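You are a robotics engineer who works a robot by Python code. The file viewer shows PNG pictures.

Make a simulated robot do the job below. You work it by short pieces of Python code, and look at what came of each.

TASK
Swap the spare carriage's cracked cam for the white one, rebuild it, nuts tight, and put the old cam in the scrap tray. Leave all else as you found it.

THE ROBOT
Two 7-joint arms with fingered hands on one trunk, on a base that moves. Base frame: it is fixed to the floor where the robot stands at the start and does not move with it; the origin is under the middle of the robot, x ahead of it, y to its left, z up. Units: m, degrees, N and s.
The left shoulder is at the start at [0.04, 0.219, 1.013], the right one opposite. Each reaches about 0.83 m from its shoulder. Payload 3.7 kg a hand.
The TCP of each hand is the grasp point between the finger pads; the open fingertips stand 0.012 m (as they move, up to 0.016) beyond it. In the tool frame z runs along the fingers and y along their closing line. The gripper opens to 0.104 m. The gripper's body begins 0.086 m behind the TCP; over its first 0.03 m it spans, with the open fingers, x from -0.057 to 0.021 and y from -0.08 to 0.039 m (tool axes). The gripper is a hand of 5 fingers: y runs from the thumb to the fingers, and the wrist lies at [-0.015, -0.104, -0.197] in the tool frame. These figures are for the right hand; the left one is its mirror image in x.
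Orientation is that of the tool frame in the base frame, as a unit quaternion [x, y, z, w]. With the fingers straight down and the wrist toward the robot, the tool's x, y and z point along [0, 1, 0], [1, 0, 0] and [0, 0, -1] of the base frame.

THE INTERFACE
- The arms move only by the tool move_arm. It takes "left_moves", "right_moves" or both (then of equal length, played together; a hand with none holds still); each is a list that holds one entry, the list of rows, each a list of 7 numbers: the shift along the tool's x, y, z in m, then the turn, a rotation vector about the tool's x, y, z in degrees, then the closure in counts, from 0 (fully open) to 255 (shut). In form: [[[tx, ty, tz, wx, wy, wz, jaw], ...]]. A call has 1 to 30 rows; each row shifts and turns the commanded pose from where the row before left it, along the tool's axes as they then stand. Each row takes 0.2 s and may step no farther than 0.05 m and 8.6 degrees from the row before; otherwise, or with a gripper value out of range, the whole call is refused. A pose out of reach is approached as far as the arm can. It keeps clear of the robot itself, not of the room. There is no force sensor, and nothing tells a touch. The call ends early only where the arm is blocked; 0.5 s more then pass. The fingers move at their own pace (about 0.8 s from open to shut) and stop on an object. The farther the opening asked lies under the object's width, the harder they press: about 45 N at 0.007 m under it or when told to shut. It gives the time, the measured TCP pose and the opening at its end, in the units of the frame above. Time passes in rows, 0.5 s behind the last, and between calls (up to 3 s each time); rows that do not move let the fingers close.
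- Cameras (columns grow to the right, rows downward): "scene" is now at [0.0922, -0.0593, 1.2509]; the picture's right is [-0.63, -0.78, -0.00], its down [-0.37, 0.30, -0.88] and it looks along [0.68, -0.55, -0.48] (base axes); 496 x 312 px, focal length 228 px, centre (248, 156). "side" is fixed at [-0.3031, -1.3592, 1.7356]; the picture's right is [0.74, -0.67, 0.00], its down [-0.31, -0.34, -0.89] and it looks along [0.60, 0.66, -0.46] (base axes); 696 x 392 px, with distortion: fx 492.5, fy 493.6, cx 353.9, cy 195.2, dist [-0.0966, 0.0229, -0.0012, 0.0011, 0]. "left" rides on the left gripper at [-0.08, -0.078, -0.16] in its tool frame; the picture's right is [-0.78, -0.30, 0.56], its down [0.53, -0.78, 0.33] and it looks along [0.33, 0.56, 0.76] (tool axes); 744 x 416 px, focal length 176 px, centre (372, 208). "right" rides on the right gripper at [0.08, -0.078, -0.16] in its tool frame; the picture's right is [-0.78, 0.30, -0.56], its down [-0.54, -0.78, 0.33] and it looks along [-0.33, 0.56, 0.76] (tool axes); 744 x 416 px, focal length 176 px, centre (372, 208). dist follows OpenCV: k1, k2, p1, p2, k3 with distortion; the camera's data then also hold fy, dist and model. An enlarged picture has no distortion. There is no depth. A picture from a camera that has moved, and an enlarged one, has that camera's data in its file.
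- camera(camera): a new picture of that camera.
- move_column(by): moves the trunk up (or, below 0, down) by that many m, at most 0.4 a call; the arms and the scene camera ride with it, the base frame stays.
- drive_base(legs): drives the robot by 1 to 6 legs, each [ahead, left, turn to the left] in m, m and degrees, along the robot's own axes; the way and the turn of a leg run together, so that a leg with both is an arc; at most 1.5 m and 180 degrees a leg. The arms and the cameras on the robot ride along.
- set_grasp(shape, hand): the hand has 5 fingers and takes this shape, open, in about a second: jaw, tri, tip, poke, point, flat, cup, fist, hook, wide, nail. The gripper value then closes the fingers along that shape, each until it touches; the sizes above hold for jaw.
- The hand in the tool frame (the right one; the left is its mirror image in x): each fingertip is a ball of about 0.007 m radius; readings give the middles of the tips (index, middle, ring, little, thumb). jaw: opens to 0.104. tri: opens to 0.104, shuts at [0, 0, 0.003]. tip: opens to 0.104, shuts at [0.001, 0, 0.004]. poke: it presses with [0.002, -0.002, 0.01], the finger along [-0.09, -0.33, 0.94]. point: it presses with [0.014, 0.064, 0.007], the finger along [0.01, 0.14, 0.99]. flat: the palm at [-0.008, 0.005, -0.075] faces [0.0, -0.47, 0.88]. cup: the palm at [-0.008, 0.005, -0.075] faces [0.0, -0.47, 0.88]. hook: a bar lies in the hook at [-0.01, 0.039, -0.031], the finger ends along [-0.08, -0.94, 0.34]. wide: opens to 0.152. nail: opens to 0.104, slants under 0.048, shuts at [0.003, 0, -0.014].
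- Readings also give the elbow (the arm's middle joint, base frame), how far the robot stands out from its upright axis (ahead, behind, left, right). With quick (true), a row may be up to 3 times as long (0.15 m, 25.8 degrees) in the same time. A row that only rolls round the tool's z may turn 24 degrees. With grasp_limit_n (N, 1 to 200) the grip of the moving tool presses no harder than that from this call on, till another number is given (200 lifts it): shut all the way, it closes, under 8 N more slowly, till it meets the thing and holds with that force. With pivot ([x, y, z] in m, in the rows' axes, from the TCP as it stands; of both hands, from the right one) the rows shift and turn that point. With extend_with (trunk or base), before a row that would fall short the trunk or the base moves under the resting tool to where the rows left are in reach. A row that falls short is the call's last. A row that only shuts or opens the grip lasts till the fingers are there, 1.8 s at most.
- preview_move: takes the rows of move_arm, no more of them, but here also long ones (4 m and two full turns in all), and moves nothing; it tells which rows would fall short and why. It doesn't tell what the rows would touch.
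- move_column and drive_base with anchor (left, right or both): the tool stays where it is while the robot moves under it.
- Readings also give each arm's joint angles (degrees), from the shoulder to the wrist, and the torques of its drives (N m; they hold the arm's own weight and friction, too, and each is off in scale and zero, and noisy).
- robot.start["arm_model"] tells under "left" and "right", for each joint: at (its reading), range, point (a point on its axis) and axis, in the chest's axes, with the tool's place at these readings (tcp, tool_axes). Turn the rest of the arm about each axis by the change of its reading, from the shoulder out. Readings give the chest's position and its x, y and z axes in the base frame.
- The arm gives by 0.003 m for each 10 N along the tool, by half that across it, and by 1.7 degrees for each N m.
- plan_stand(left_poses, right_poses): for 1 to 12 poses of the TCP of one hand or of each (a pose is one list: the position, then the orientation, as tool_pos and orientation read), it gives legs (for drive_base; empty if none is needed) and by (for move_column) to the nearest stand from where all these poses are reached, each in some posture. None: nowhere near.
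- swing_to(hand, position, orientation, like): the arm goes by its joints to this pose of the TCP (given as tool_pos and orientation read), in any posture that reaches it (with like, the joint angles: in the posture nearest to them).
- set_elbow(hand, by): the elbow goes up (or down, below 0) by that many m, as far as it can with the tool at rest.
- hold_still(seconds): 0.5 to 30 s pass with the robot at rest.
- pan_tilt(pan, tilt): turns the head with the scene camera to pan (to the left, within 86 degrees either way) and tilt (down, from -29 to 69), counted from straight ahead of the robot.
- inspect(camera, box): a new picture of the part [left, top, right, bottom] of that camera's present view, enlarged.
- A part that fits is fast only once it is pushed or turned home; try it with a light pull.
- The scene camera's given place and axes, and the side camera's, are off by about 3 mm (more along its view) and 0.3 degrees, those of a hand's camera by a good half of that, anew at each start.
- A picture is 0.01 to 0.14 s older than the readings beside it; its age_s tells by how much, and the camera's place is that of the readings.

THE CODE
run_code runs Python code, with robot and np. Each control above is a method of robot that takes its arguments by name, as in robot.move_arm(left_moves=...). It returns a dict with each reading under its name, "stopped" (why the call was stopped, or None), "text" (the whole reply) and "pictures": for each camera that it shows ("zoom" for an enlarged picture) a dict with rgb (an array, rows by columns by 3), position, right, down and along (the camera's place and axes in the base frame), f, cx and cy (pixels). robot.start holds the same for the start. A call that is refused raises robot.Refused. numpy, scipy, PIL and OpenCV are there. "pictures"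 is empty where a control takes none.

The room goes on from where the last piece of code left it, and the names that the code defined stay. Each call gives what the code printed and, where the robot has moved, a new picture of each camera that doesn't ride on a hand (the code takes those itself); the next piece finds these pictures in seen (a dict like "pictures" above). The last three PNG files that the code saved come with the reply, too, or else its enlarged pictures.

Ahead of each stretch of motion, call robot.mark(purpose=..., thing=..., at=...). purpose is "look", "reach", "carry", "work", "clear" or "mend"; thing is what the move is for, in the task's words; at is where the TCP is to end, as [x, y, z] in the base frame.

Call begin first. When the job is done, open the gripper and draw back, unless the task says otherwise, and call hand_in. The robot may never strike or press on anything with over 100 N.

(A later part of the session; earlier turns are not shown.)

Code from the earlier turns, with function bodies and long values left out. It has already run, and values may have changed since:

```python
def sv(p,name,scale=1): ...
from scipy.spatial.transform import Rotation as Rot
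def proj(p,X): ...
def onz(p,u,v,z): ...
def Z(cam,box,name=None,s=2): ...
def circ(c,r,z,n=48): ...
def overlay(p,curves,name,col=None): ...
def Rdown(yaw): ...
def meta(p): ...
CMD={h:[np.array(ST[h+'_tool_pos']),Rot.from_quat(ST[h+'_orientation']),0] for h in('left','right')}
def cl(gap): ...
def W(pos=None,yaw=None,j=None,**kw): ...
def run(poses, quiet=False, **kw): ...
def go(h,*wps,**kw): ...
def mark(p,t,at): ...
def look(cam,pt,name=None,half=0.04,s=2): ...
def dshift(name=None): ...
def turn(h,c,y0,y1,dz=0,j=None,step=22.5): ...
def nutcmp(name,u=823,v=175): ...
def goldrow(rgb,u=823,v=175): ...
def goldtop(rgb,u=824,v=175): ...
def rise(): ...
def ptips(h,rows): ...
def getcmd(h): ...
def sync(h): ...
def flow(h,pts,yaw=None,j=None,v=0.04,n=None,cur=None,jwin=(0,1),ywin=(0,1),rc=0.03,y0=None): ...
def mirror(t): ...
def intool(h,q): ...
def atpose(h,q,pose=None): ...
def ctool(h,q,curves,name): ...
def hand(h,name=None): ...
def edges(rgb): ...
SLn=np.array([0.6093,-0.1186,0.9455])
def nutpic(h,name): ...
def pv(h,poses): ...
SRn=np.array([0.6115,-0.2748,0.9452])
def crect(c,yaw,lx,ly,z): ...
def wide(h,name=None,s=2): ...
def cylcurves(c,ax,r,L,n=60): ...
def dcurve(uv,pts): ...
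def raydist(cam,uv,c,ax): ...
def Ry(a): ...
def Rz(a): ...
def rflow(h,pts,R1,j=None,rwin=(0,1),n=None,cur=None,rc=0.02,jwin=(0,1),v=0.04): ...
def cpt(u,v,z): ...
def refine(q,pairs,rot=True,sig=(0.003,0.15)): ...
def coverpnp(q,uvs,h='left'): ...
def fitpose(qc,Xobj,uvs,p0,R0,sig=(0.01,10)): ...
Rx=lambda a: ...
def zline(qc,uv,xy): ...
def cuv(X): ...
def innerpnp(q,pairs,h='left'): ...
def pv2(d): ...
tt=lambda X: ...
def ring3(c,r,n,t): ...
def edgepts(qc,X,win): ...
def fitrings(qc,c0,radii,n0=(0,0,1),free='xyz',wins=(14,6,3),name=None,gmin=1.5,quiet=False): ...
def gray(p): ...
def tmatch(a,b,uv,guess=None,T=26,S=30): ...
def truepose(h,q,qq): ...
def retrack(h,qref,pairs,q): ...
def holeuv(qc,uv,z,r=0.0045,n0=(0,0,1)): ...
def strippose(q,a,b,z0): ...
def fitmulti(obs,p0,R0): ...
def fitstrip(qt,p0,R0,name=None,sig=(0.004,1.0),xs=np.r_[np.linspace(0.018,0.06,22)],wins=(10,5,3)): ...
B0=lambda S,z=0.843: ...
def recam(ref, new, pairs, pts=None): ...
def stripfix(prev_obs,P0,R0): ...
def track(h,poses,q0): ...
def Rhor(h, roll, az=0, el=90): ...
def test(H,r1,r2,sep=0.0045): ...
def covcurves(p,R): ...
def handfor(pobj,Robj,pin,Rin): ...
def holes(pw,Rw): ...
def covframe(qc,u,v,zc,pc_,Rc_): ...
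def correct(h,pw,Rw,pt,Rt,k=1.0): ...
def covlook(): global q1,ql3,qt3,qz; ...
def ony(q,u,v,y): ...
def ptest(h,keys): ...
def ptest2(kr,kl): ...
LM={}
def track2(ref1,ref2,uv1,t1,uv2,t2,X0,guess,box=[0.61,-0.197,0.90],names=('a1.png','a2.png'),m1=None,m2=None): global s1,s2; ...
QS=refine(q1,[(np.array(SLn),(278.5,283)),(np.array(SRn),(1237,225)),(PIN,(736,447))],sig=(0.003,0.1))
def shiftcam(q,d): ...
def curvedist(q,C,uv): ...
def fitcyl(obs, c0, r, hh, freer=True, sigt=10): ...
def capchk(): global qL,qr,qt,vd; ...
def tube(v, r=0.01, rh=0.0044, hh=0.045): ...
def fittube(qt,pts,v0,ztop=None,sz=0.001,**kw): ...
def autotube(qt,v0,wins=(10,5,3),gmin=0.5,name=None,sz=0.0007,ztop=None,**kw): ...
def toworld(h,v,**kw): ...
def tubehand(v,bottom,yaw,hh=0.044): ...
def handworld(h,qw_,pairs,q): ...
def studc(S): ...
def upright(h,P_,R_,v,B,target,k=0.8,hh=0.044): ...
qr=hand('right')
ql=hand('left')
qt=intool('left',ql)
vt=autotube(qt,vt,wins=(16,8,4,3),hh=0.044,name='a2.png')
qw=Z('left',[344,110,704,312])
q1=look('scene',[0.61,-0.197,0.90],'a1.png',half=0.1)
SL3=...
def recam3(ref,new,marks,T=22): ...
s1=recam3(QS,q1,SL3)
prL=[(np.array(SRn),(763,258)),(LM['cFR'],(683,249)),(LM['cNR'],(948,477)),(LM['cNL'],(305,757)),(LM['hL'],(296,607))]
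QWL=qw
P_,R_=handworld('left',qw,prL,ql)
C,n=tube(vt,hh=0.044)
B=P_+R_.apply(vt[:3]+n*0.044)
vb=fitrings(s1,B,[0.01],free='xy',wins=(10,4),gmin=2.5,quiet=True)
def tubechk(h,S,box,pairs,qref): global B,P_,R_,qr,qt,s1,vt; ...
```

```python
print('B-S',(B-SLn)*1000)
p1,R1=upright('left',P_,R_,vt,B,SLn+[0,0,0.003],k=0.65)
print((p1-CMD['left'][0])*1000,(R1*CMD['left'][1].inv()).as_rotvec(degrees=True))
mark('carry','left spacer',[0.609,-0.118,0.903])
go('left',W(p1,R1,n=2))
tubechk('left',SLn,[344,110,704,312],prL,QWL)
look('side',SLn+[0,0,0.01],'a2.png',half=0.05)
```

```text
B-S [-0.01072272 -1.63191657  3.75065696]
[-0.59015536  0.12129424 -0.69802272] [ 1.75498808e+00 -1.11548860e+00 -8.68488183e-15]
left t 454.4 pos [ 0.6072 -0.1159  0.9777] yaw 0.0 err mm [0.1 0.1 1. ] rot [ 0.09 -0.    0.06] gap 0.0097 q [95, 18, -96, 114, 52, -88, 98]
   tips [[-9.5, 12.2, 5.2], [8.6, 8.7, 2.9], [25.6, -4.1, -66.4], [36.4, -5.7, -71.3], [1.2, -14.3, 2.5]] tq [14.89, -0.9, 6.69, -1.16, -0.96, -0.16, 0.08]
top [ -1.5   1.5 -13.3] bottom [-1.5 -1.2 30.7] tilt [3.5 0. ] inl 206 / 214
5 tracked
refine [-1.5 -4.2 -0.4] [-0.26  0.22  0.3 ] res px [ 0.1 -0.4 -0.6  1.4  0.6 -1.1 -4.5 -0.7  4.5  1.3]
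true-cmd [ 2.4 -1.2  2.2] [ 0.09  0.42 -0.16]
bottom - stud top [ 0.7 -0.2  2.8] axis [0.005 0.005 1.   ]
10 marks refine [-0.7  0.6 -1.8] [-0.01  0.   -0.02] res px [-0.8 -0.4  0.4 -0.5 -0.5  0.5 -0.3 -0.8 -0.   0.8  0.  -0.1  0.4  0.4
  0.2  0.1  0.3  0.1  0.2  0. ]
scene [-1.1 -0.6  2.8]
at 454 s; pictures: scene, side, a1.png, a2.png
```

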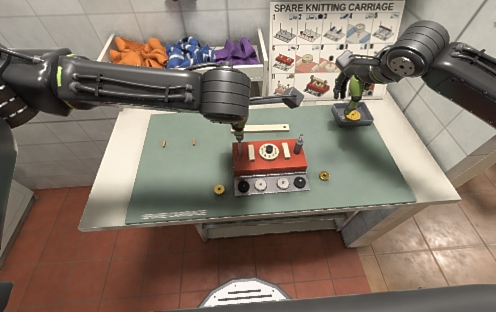

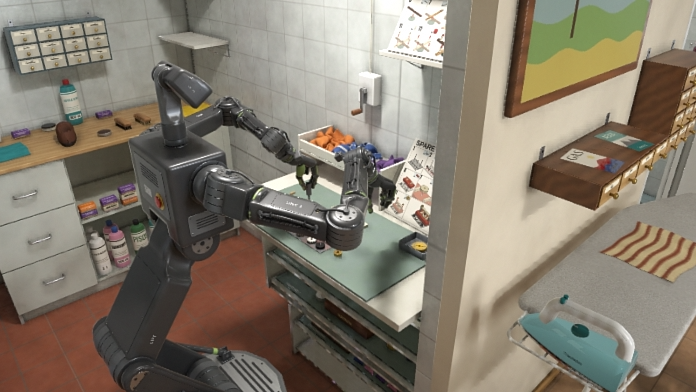

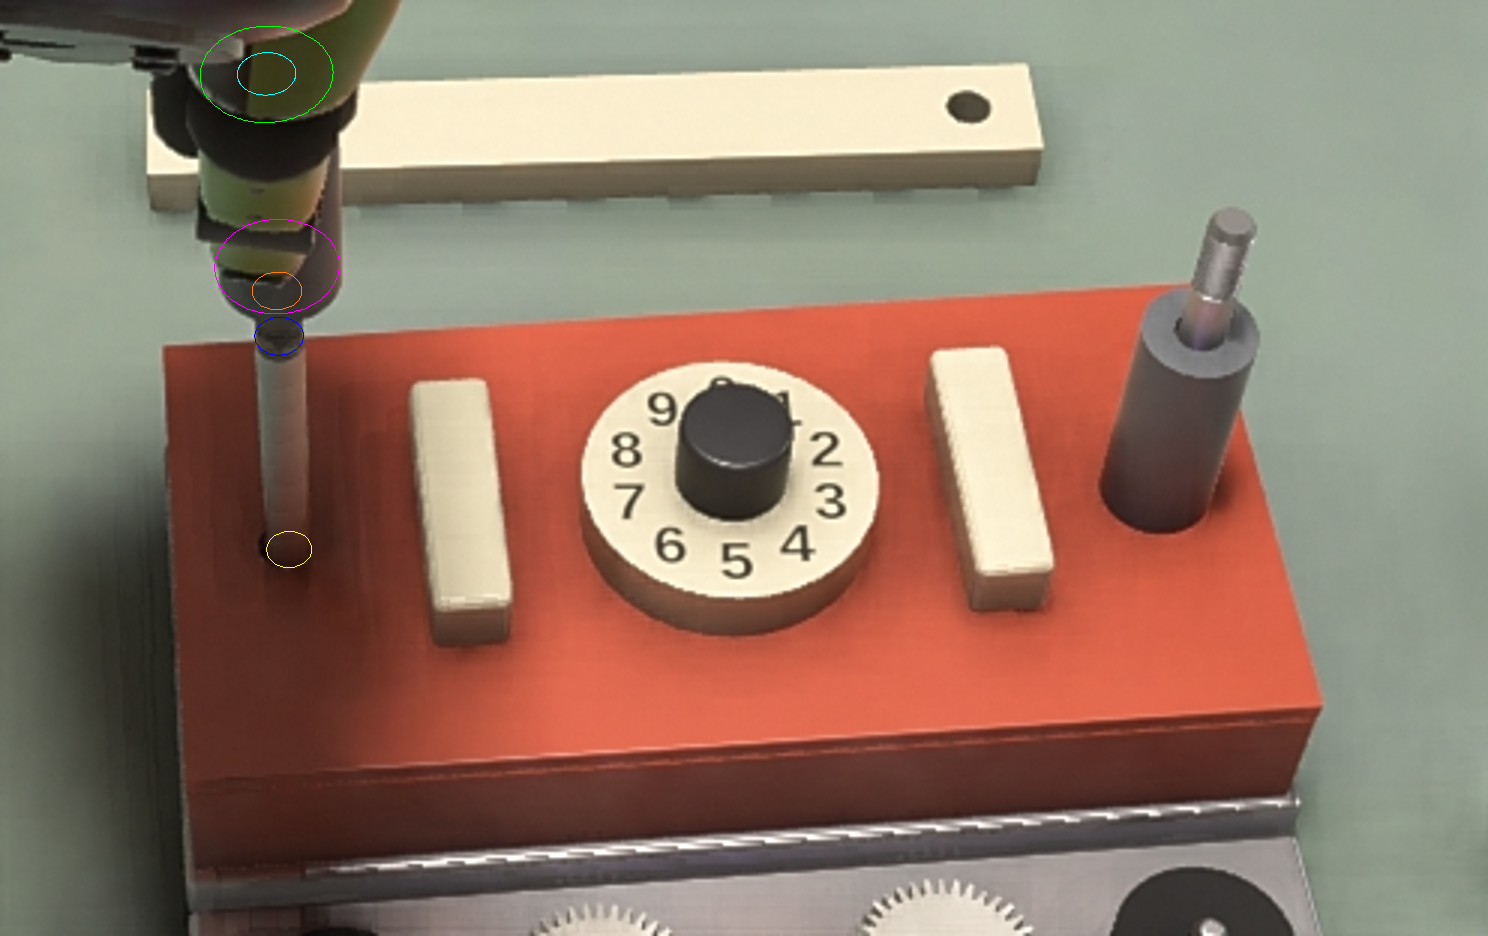

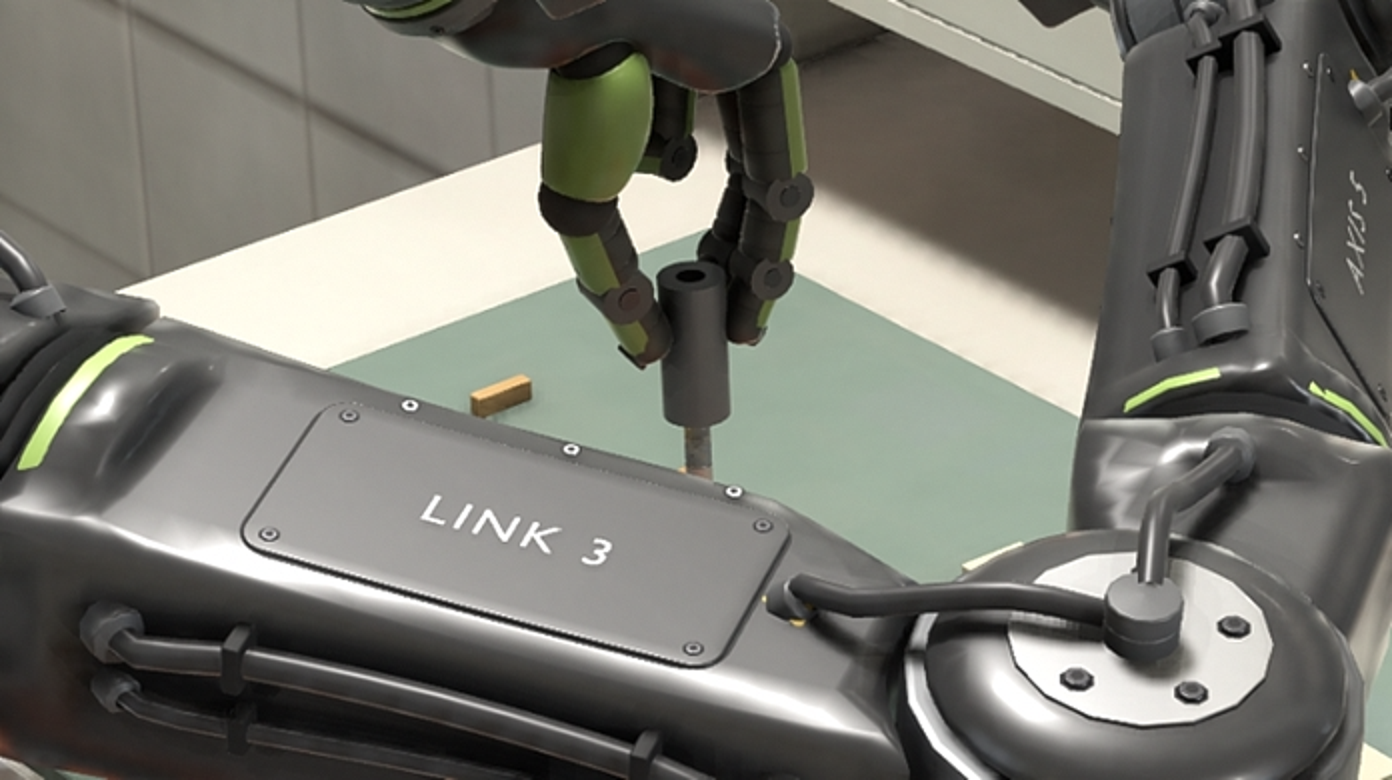

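```python
c=CMD['left'][0].copy()
go('left',W(c+[0,0,-0.011],n=4))
tubechk('left',SLn,[344,110,704,312],prL,QWL)
look('side',SLn+[0,0,0.01],'a2.png',half=0.05)
```

```text
left t 455.5 pos [ 0.608  -0.1189  0.9656] yaw -0.2 err mm [ 0.9 -2.9 -0.1] rot [ 0.1 -0.  -0.1] gap 0.0091 q [94, 18, -97, 114, 51, -88, 98]
   tips [[-9.5, 12.2, 5.2], [8.6, 8.7, 2.9], [25.6, -4.1, -66.4], [36.4, -5.7, -71.3], [-0.2, -14.5, 2.5]] tq [14.2, -0.92, 5.98, -0.82, -1.0, 0.17, 0.13]
top [ -2.1   1.3 -13.3] bottom [-0.4 -0.9 30.6] tilt [2.8 2.3] inl 204 / 212
5 tracked
refine [-0.4 -5.  -0.5] [-0.41  0.2   0.34] res px [ 0.4 -1.1 -0.9  0.7 -0.2 -0.6 -7.1 -0.6  8.3  2.2]
true-cmd [ 2.2 -2.3  1.9] [ 0.16  0.54 -0.09]
bottom - stud top [ 0.7 -0.1 -8.6] axis [-0.004 -0.035  0.999]
10 marks refine [-0.6  0.7 -1.9] [-0.01 -0.   -0.02] res px [-0.8 -0.2  0.5 -0.4 -1.1  0.5  0.3 -0.7  0.3  0.5 -0.1 -0.2  0.2  0.4
  0.2  0.1  0.2  0.   0.3  0.1]
scene [-0.6 -0.3 -8.6]
at 456 s; pictures: scene, side, a1.png, a2.png
```

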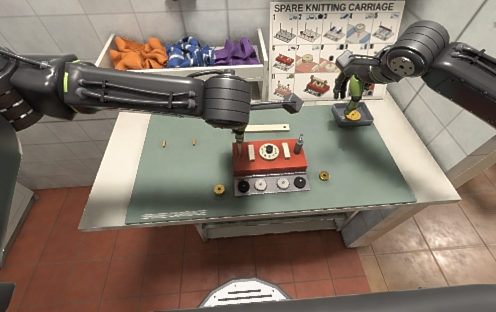

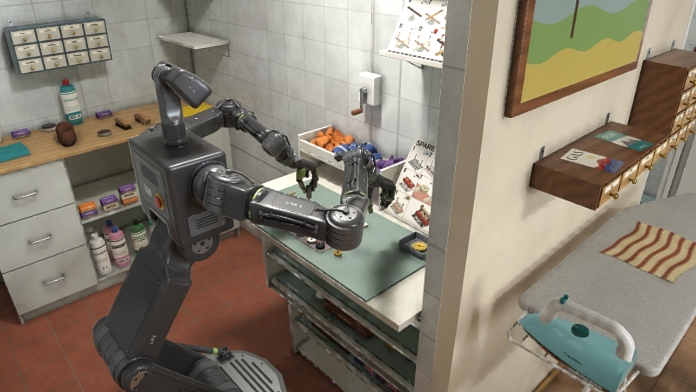

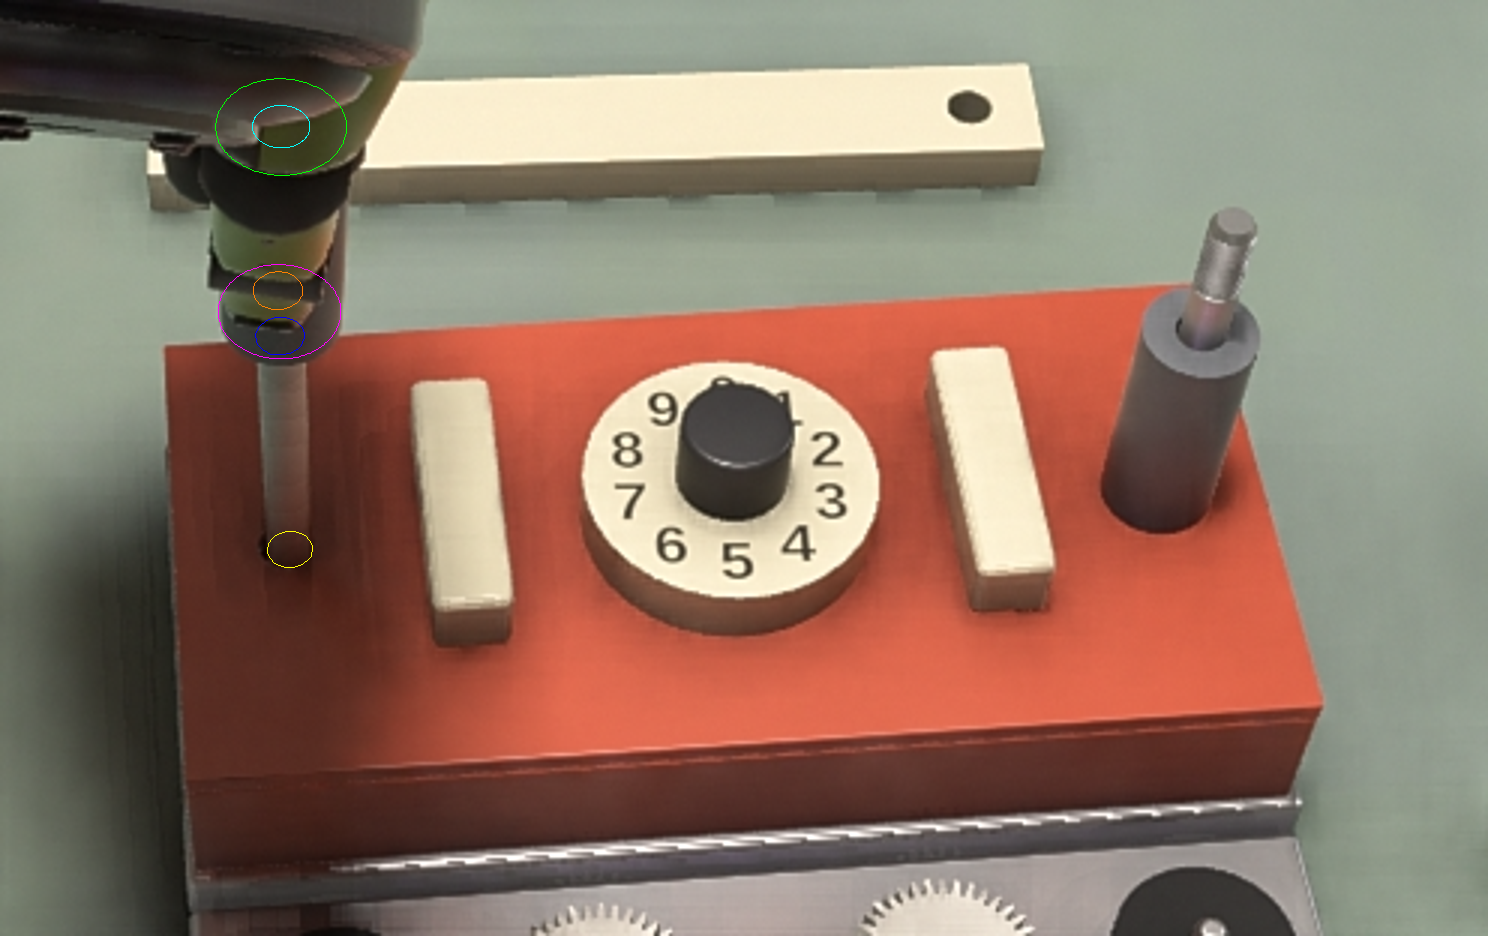

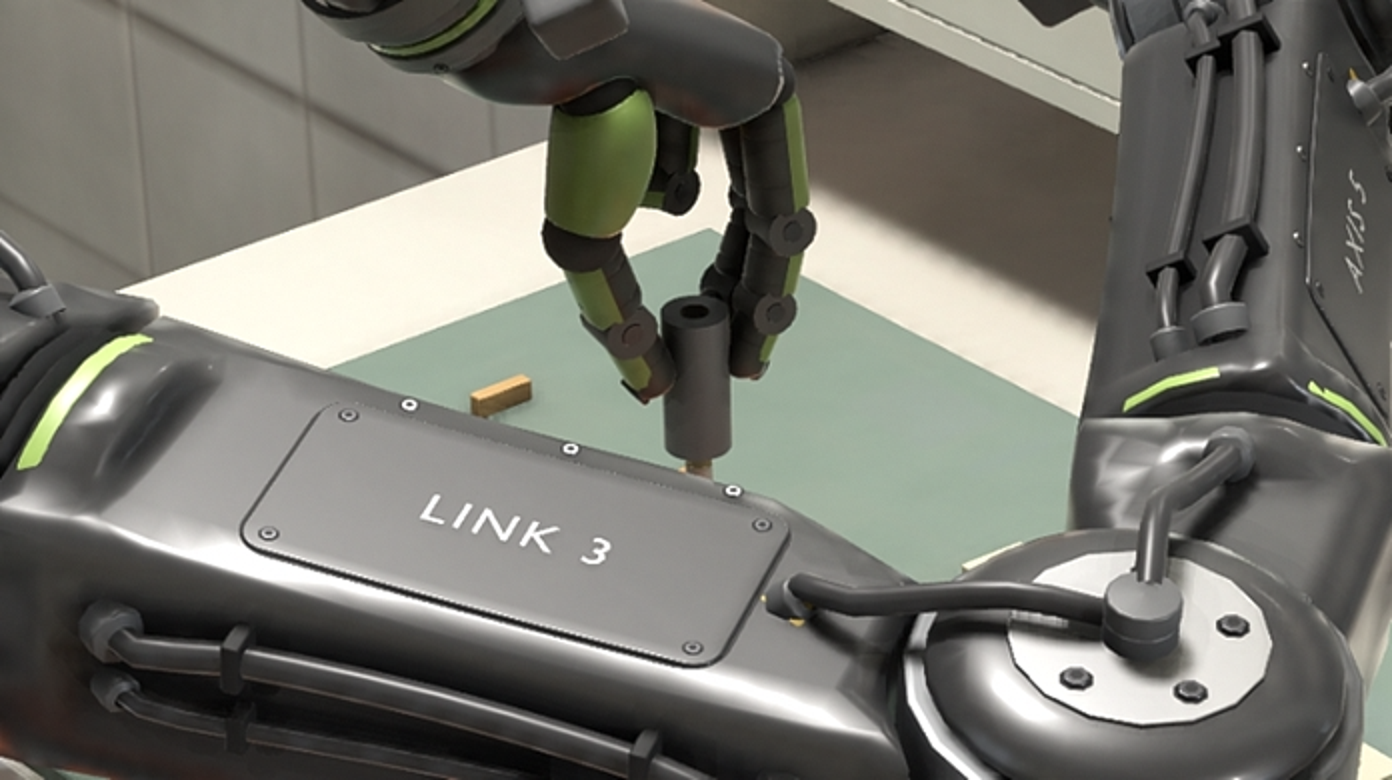

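```python
c=CMD['left'][0].copy()
go('left',W(c+[0,0.001,-0.02],n=4),W(c+[0,0.001,-0.058],n=5))
tubechk('left',SLn,[344,110,704,312],prL,QWL)
sv(qt,'a2.png')
```

```text
left t 457.7 pos [ 0.6066 -0.1154  0.9086] yaw 0.2 err mm [-0.5 -0.4  0.9] rot [0.09 0.16 0.22] gap 0.0083 q [88, 18, -102, 112, 42, -84, 102]
   tips [[-9.3, 12.9, 4.5], [8.6, 8.7, 2.9], [25.6, -4.1, -66.4], [36.4, -5.7, -71.3], [-0.7, -14.1, 3.3]] tq [13.49, -0.86, 5.67, 0.48, -0.45, -0.11, 0.04]
top [ -2.2   1.8 -13.2] bottom [-2.1 -1.  30.7] tilt [3.7 0.2] inl 173 / 191
4 tracked
refine [-0.4 -5.4 -3.7] [-0.27 -0.69  0.92] res px [ -1.3   4.9   2.3  -0.3   7.8   0.7 -11.   -6.1]
true-cmd [ 1.8 -1.1  6.3] [ 1.15  0.14 -0.26]
bottom - stud top [  0.5   0.9 -62.2] axis [ 0.004 -0.017  1.   ]
9 marks refine [-0.5  0.6 -1.7] [-0.01  0.   -0.  ] res px [-0.4 -0.8  0.3 -0.1 -0.5 -0.6  0.3  0.1 -0.2  0.3  0.   0.4  0.   0.3
  0.2  0.1  0.3  0.3]
scene [  0.6  -0.2 -62.2]
at 458 s; pictures: scene, side, a1.png, a2.png
```

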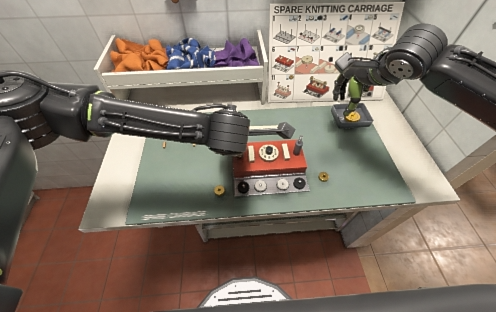

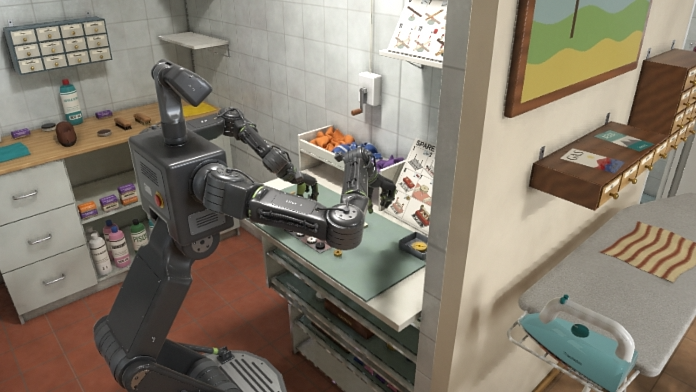

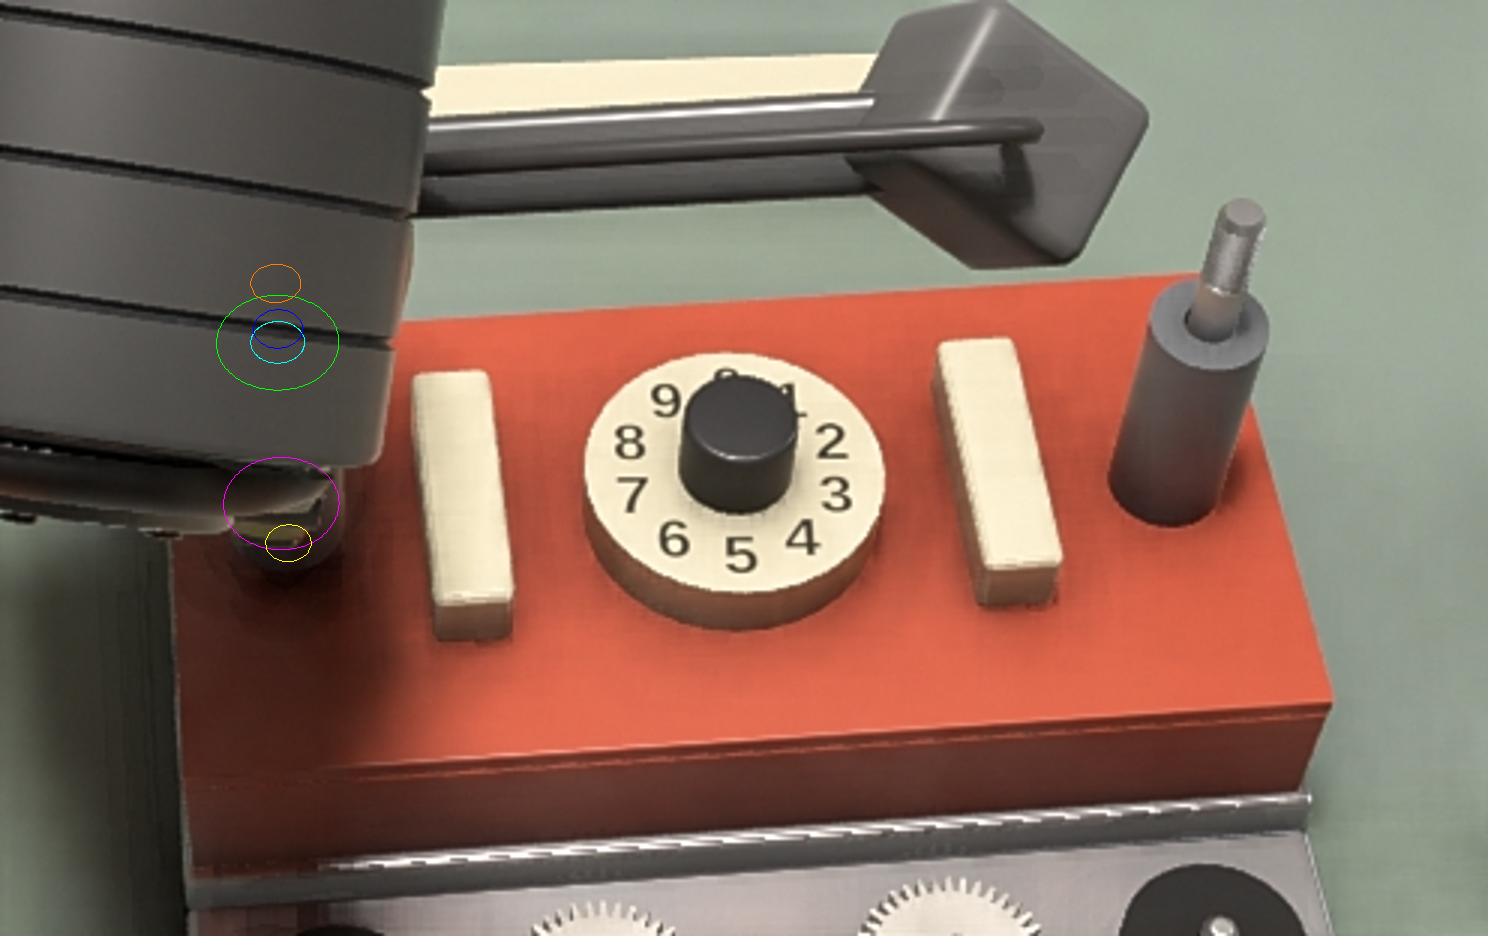

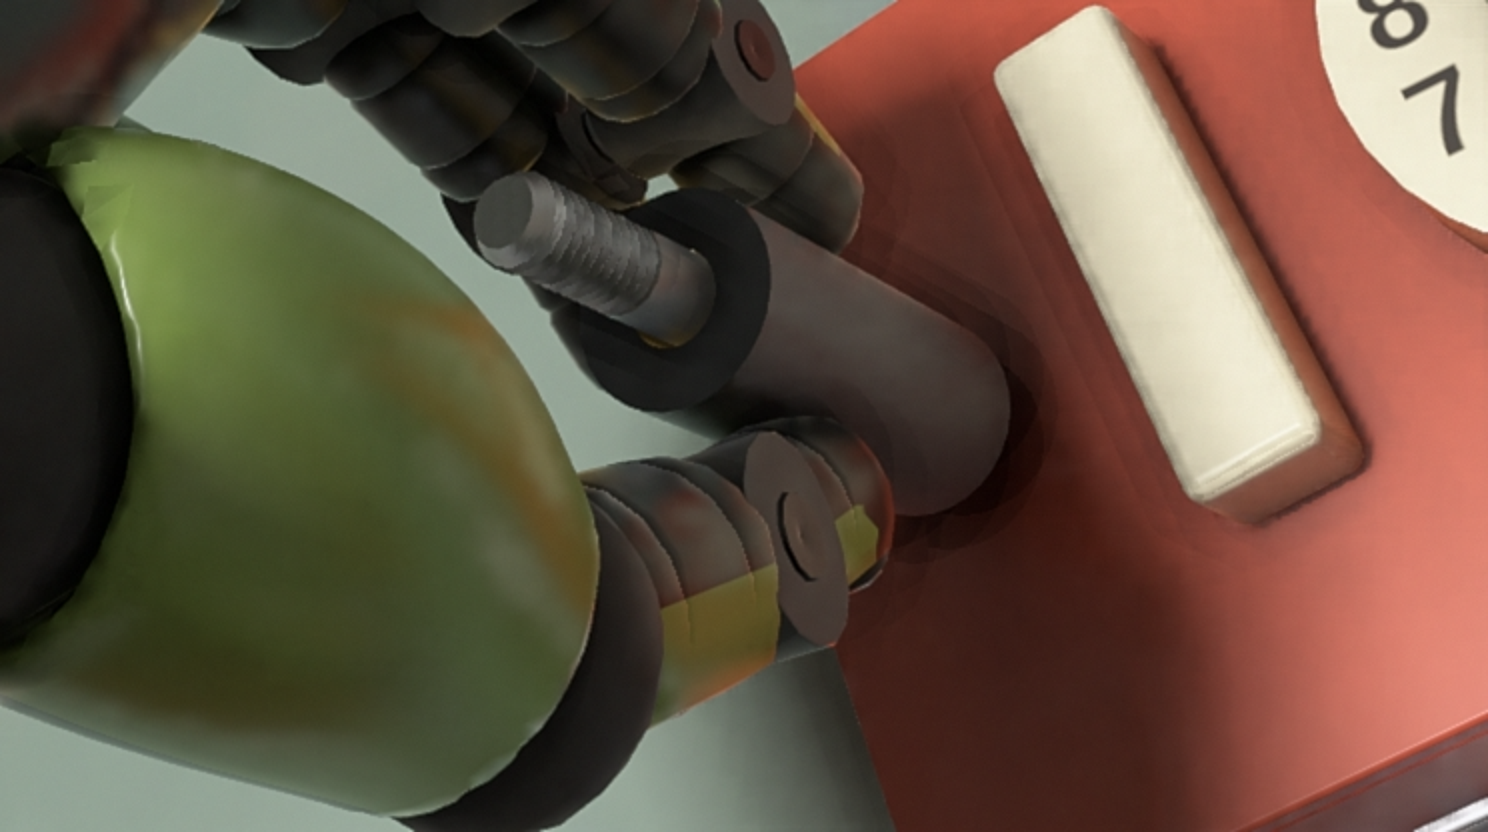

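```python
c=CMD['left'][0].copy()
go('left',W(c+[0,0,-0.0055],n=2))
mark('clear','left spacer',[0.56,0.06,0.99])
c=CMD['left'][0].copy()
go('left',W(j=cl(0.042),n=2))
ps=rflow('left',[[c[0],c[1],0.995],[0.56,0.06,0.995]],Rdown(0),j=cl(0.046),rwin=(0.3,1),rc=0.02)
print(pv('left',ps)); run({'left':ps})
s1=recam3(QS,look('scene',[0.61,-0.197,0.90],None,half=0.1),SL3)
overlay(s1,[circ(SLn,0.01,0.916),circ(SRn,0.01,0.916),circ(SLn,0.01,0.872),circ(SRn,0.01,0.872),circ(SLn,0.004,SLn[2]),circ(SRn,0.004,SRn[2])],'a1.png')
look('scene',[0.738,-0.185,0.84],'a2.png',half=0.1)
```

```text
left t 458.3 pos [ 0.6069 -0.1156  0.9035] yaw 0.0 err mm [-0.2 -0.6  1.3] rot [0.09 0.16 0.06] gap 0.0088 q [87, 18, -103, 112, 42, -84, 102]
   tips [[-8.0, 13.2, 4.9], [8.6, 8.7, 2.9], [25.6, -4.1, -66.4], [36.4, -5.7, -71.3], [-0.1, -14.3, 3.4]] tq [13.26, -0.82, 5.41, -0.48, -0.57, -0.03, -0.01]
left t 459.9 pos [ 0.6074 -0.1174  0.903 ] yaw 0.0 err mm [ 0.3 -2.4  0.8] rot [0.09 0.16 0.06] gap 0.0405 q [87, 18, -103, 112, 42, -84, 102]
   tips [[-8.9, 28.6, 3.5], [9.2, 27.5, 4.2], [24.6, -6.5, -55.2], [36.4, -7.8, -61.9], [-0.4, -29.0, 2.4]] tq [14.42, -1.45, 6.08, -0.28, -0.85, -0.08, 0.06]
True
left t 462.3 pos [0.5618 0.0605 0.9941] yaw -0.2 err mm [ 1.8  0.5 -0.9] rot [-0.16 -0.   -0.16] gap 0.045 q [98, 55, -96, 135, 57, -81, 83]
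   tips [[-9.1, 30.4, 4.1], [8.4, 30.8, 3.5], [24.6, -6.5, -55.2], [36.4, -7.8, -61.9], [0.1, -29.8, 2.7]] tq [11.24, -2.58, 5.71, -1.41, -0.82, 0.03, 0.06]
12 marks refine [-0.7  0.7 -1.8] [-0.   -0.   -0.02] res px [ 0.2  0.4 -0.5 -0.4  0.3  0.3  0.3  0.1 -0.8  0.2 -0.4 -0.2  0.1 -0.2
  0.2 -0.2  0.   0.   0.2 -0.2  0.2  0.   0.2  0.2]
at 462 s; pictures: scene, side, a1.png, a2.png
```

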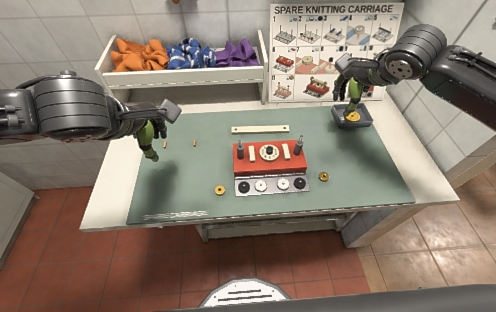

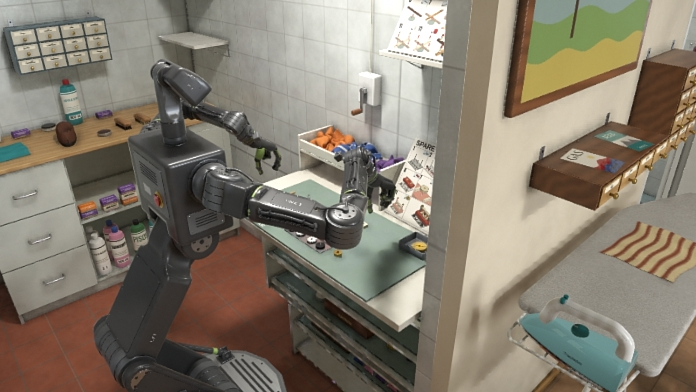

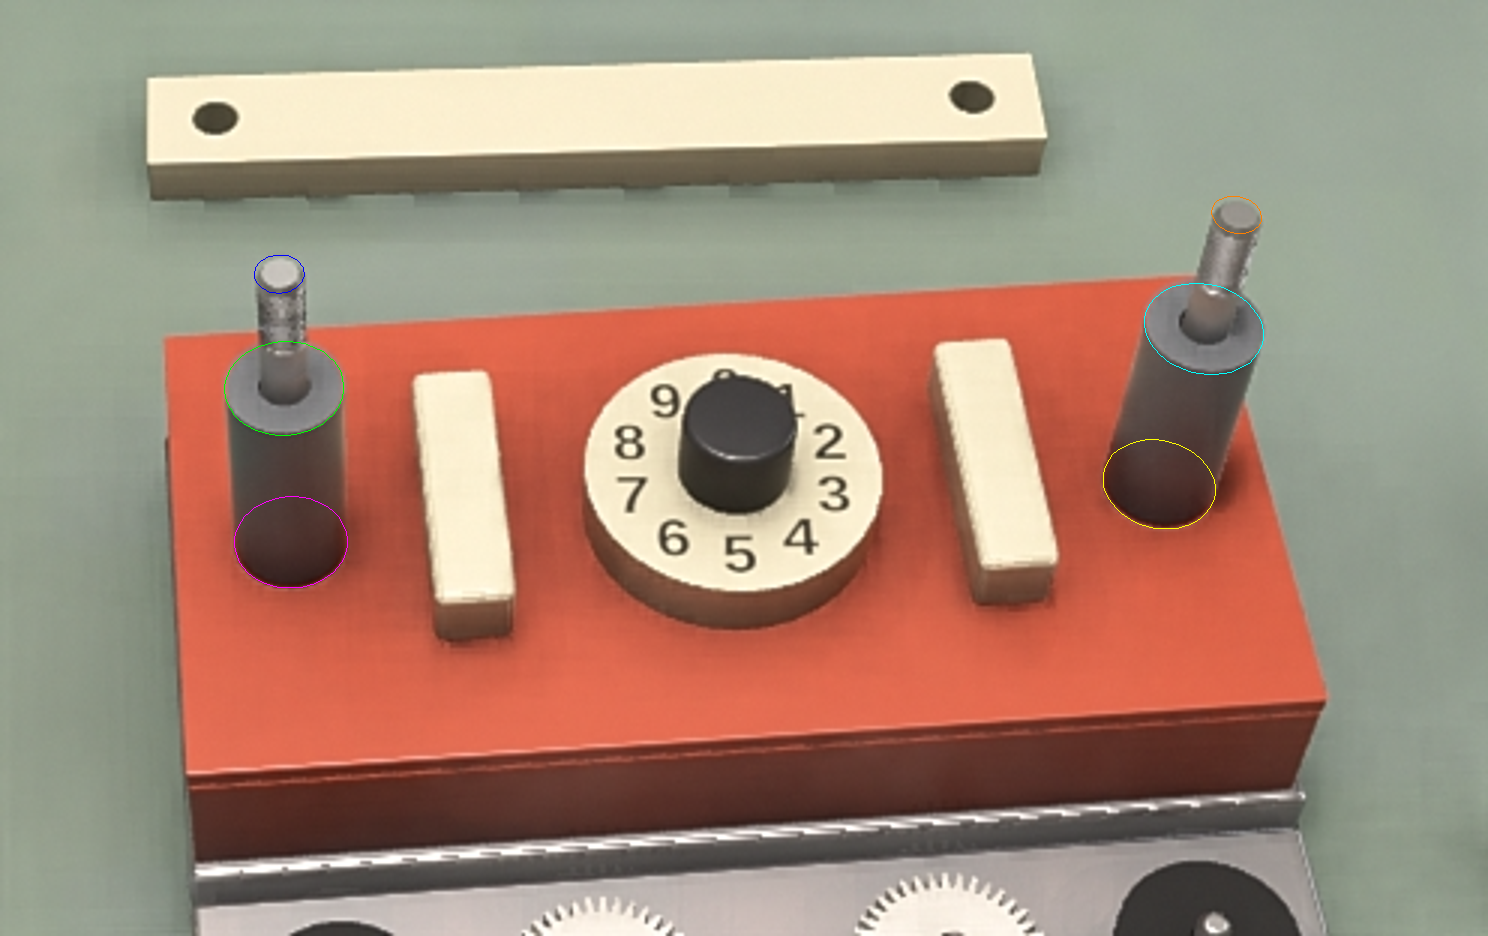

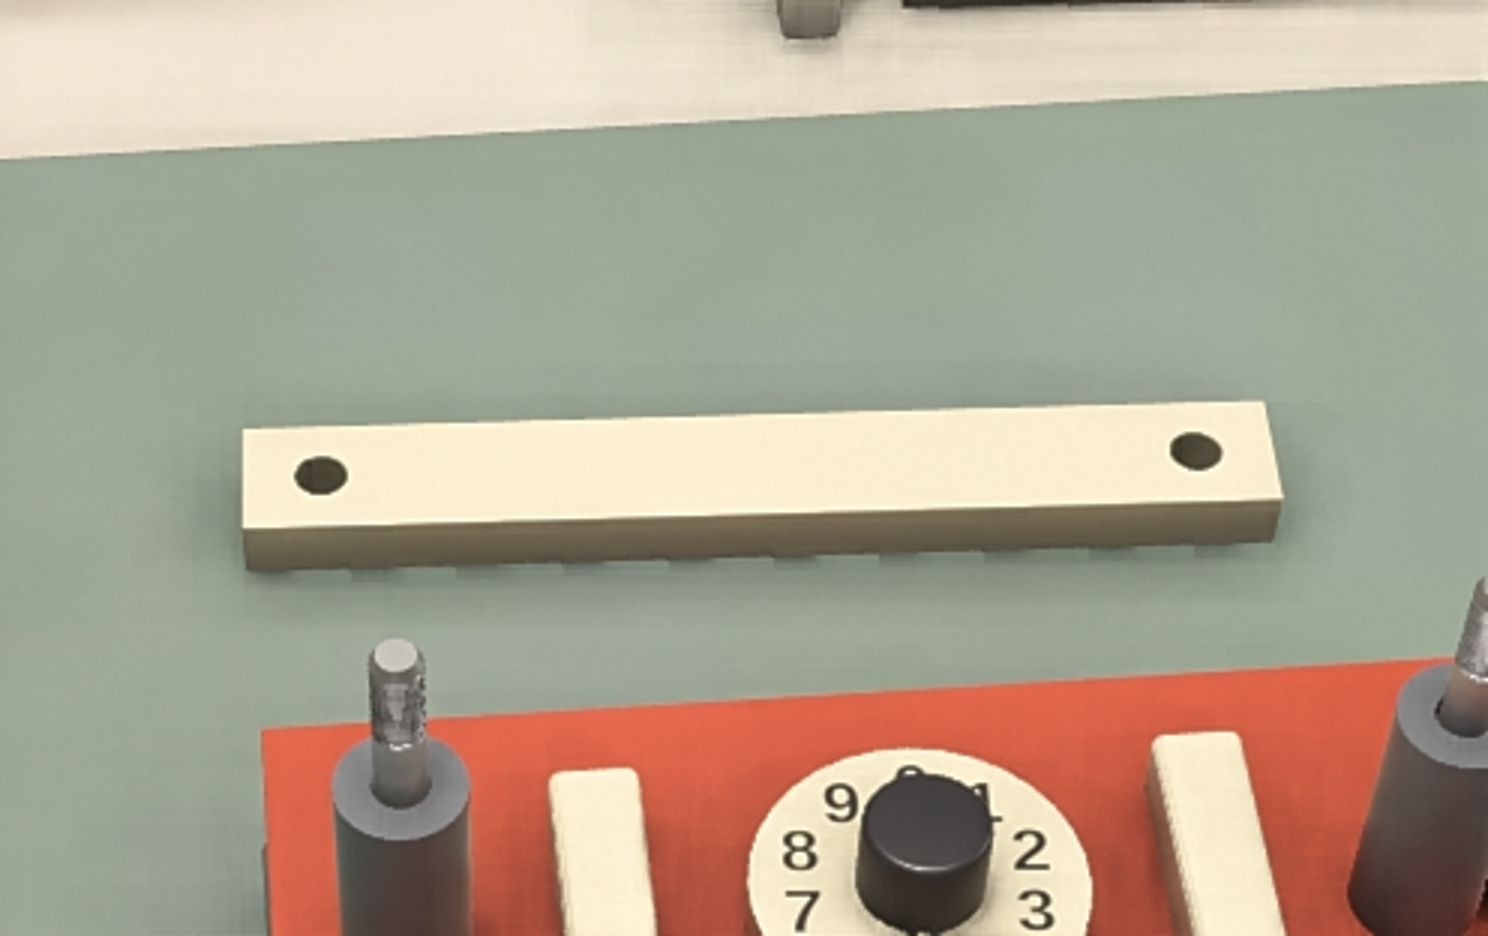

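```python
print(s1['rgb'].shape)
for z in (0.842,0.843):
    pts={k:onz(s1,*uv,z) for k,uv in dict(hl=(215.5,118),hr=(972,97),fl=(148,78),nl=(147.5,163),nr=(1047,137),fr=(1031,54)).items()}
    print(z,{k:(v*1000).round(1) for k,v in pts.items()}, np.linalg.norm(pts['hl']-pts['hr']))
print([onz(s1,*uv,0.831).round(4) for uv in [(151,199),(1040,174)]])
```

```text
(936, 1488, 3)
0.842 {'hl': array([ 739.8, -108.7,  842. ]), 'hr': array([ 735., -265.,  842.]), 'fl': array([751.9, -95.1, 842. ]), 'nl': array([728.3, -94.4, 842. ]), 'nr': array([ 722.9, -278.5,  842. ]), 'fr': array([ 746.2, -279.3,  842. ])} 0.15637249214589705
0.843 {'hl': array([ 738.8, -108.7,  843. ]), 'hr': array([ 734. , -264.7,  843. ]), 'fl': array([751. , -95.2, 843. ]), 'nl': array([727.4, -94.5, 843. ]), 'nr': array([ 722. , -278.2,  843. ]), 'fr': array([ 745.3, -279. ,  843. ])} 0.15608259697874874
[array([ 0.7283, -0.0945,  0.831 ]), array([ 0.7226, -0.2786,  0.831 ])]
at 462 s; pictures: none, as the robot has not moved
```

```python
HB=np.array([0.7374,-0.1868,0.842]); HY=-1.76
mark('reach','handle bar',[HB[0],HB[1],0.8425])
ps=flow('right',[[0.735,-0.22,0.95],[HB[0]+0.001,HB[1]-0.001,0.90],[HB[0]+0.001,HB[1]-0.001,0.866]],yaw=HY,j=cl(0.044),rc=0.025)
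print(pv('right',ps)); run({'right':ps})
qr=hand('right'); qw=Z('right',[40,60,460,340]); qw['raw']=meta(qw); qa=atpose('right',qw)
RH=Rot.from_euler('z',HY,degrees=True)
def barc(p,R): 
    return [p+R.apply(crect([0,0],0,0.024,0.184,0)),p+R.apply(crect([0,0],0,0.024,0.184,-0.011)),p+R.apply(circ([0,0.0781],0.005,0)),p+R.apply(circ([0,-0.0781],0.005,0))]
overlay(qa,barc(HB,RH),'a1.png')
overlay(atpose('right',qr),barc(HB,RH),'a2.png')
```

```text
True
right t 465.3 pos [ 0.738  -0.188   0.8638] yaw -2.1 err mm [-0.4 -0.2 -2.2] rot [ 0.    0.   -0.35] gap 0.0436 q [67, 25, -77, 86, 36, -74, 66]
   tips [[8.9, 29.6, 4.2], [-9.3, 29.0, 3.9], [-25.1, -6.4, -56.4], [-36.1, -8.6, -62.0], [0.1, -30.2, 3.1]] tq [15.5, 0.56, 6.04, 2.24, -0.73, 0.4, -0.01]
at 465 s; pictures: scene, side, a1.png, a2.png
```

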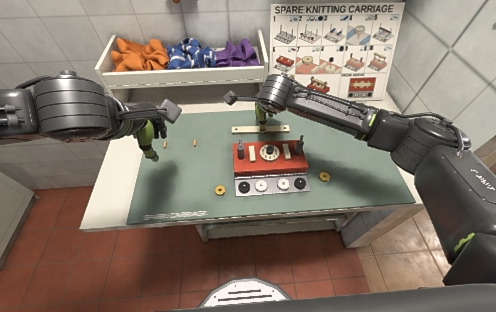

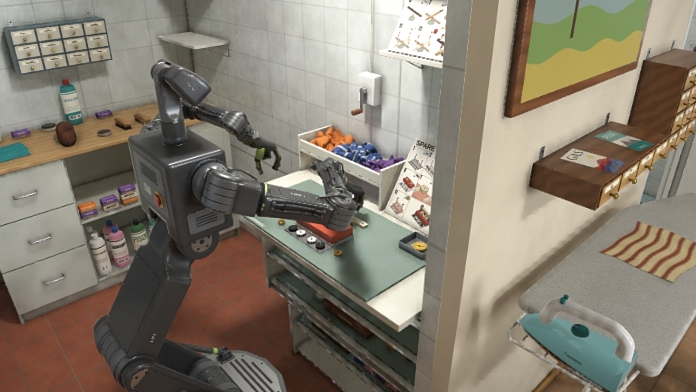

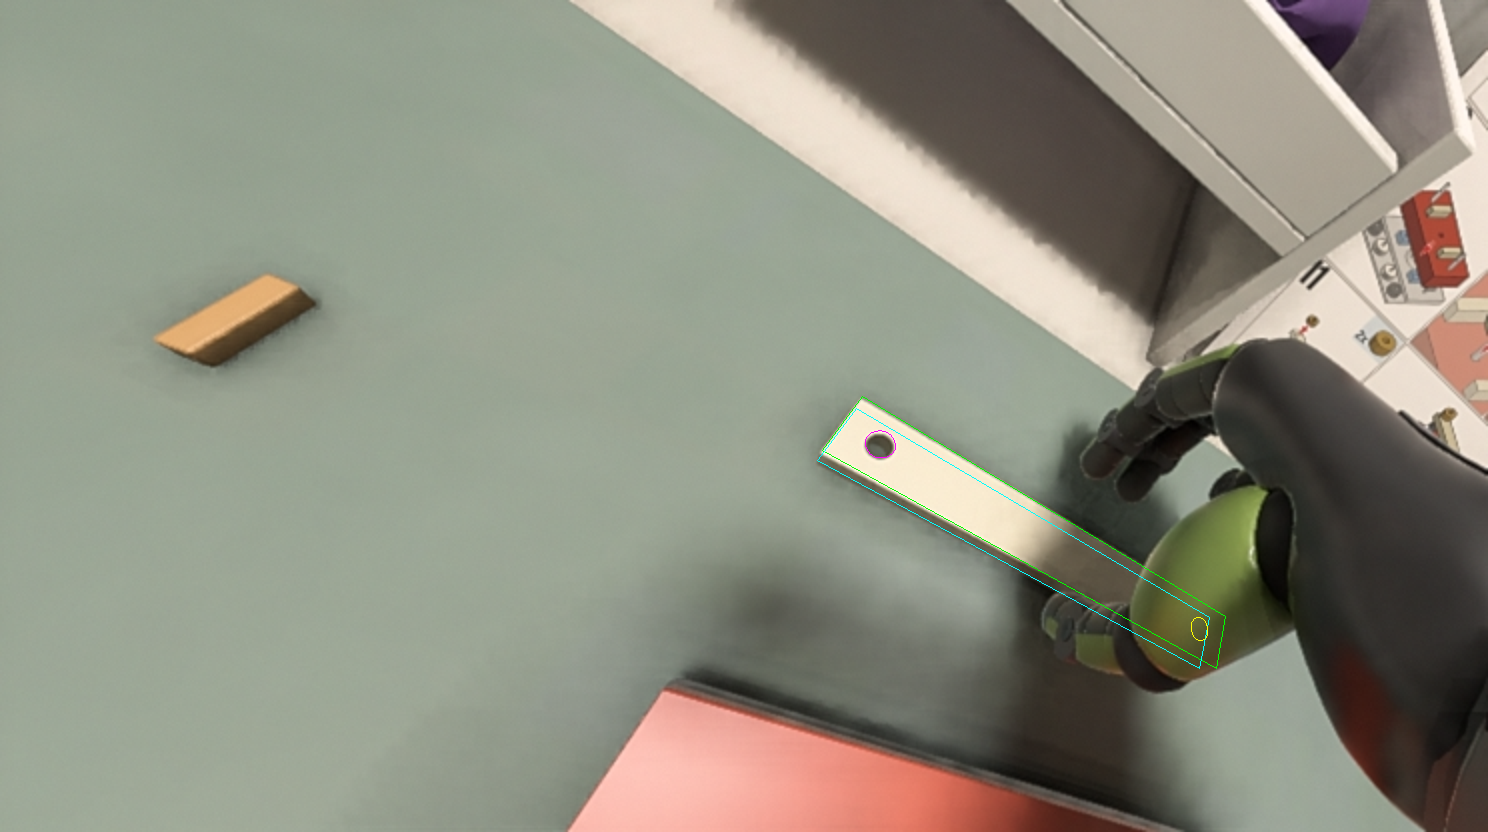

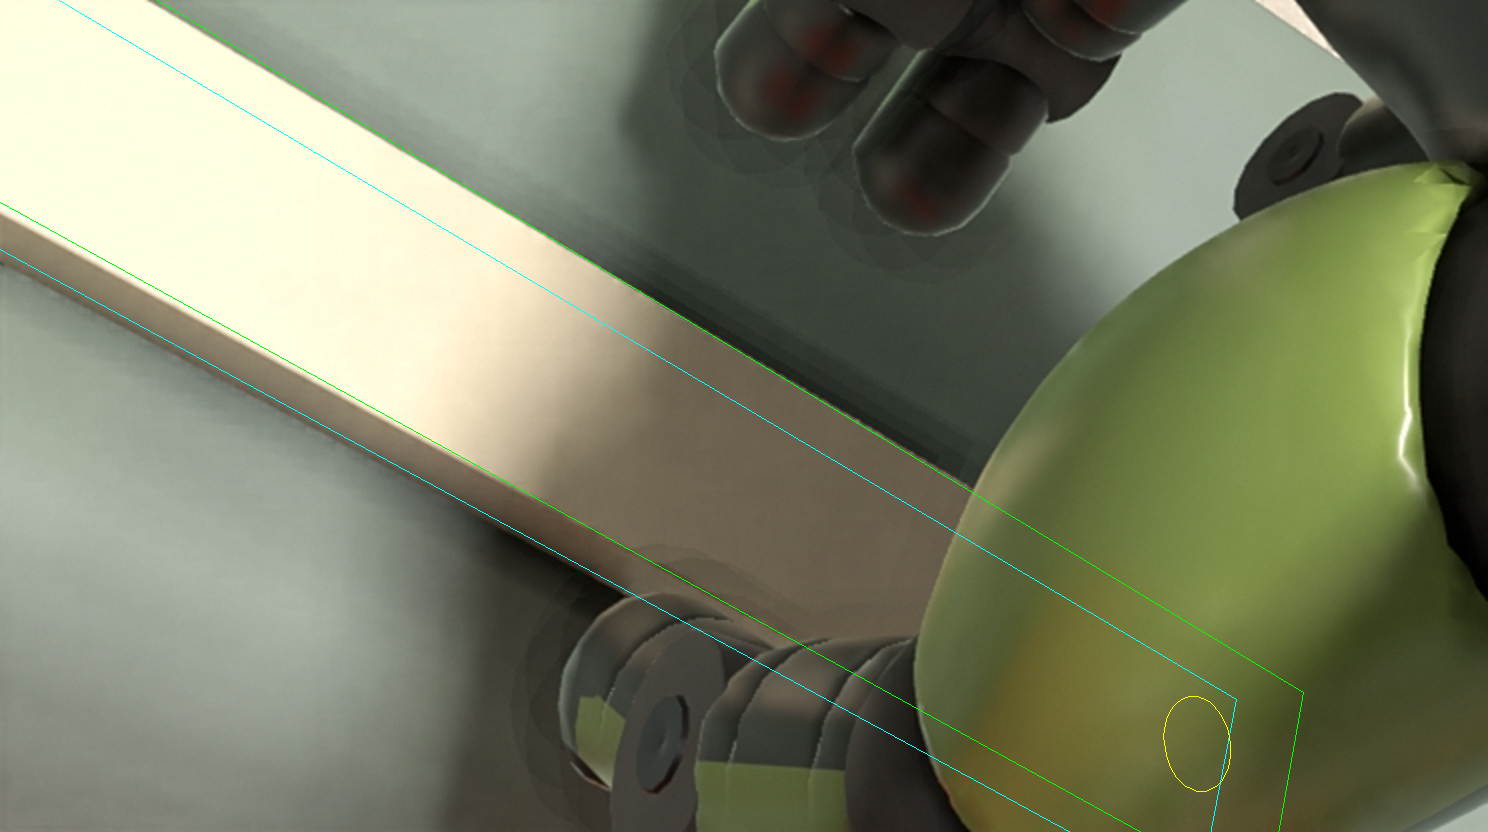

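```python
c=CMD['right'][0].copy()
go('right',W([c[0],c[1]+0.0005,0.850],n=2),W([c[0],c[1]+0.0005,0.843],j=cl(0.036),n=2),W(j=255,n=1),W(n=2),grasp_limit_n=14)
qr=hand('right'); qw=Z('right',[160,140,400,320]); qw['raw']=meta(qw); qa=atpose('right',qw)
overlay(qa,barc(HB,RH),'a1.png')
s1=recam3(QS,look('scene',[0.61,-0.197,0.90],None,half=0.1),SL3); overlay(s1,barc(HB,RH),'a2.png')
```

```text
right t 468.2 pos [ 0.7377 -0.1877  0.8429] yaw -2.1 err mm [-0.7 -0.4 -0.1] rot [ 0.    0.   -0.35] gap 0.0184 q [65, 24, -78, 84, 34, -72, 66]
   tips [[8.9, 16.3, 4.4], [-8.9, 15.9, 3.8], [-24.8, -6.7, -63.5], [-35.7, -7.6, -67.7], [0.0, -18.1, 3.5]] tq [16.19, 0.25, 6.06, 2.43, -0.69, 0.29, 0.05]
10 marks refine [-0.5  0.7 -1.2] [-0.01 -0.   -0.03] res px [ 0.2  0.1 -0.   0.6 -0.6  1.1 -0.1  0.3 -0.4 -0.4  0.  -0.4  0.1 -1.8
  0.2  0.1  0.3  0.3  0.1  0.2]
at 468 s; pictures: scene, side, a1.png, a2.png
```

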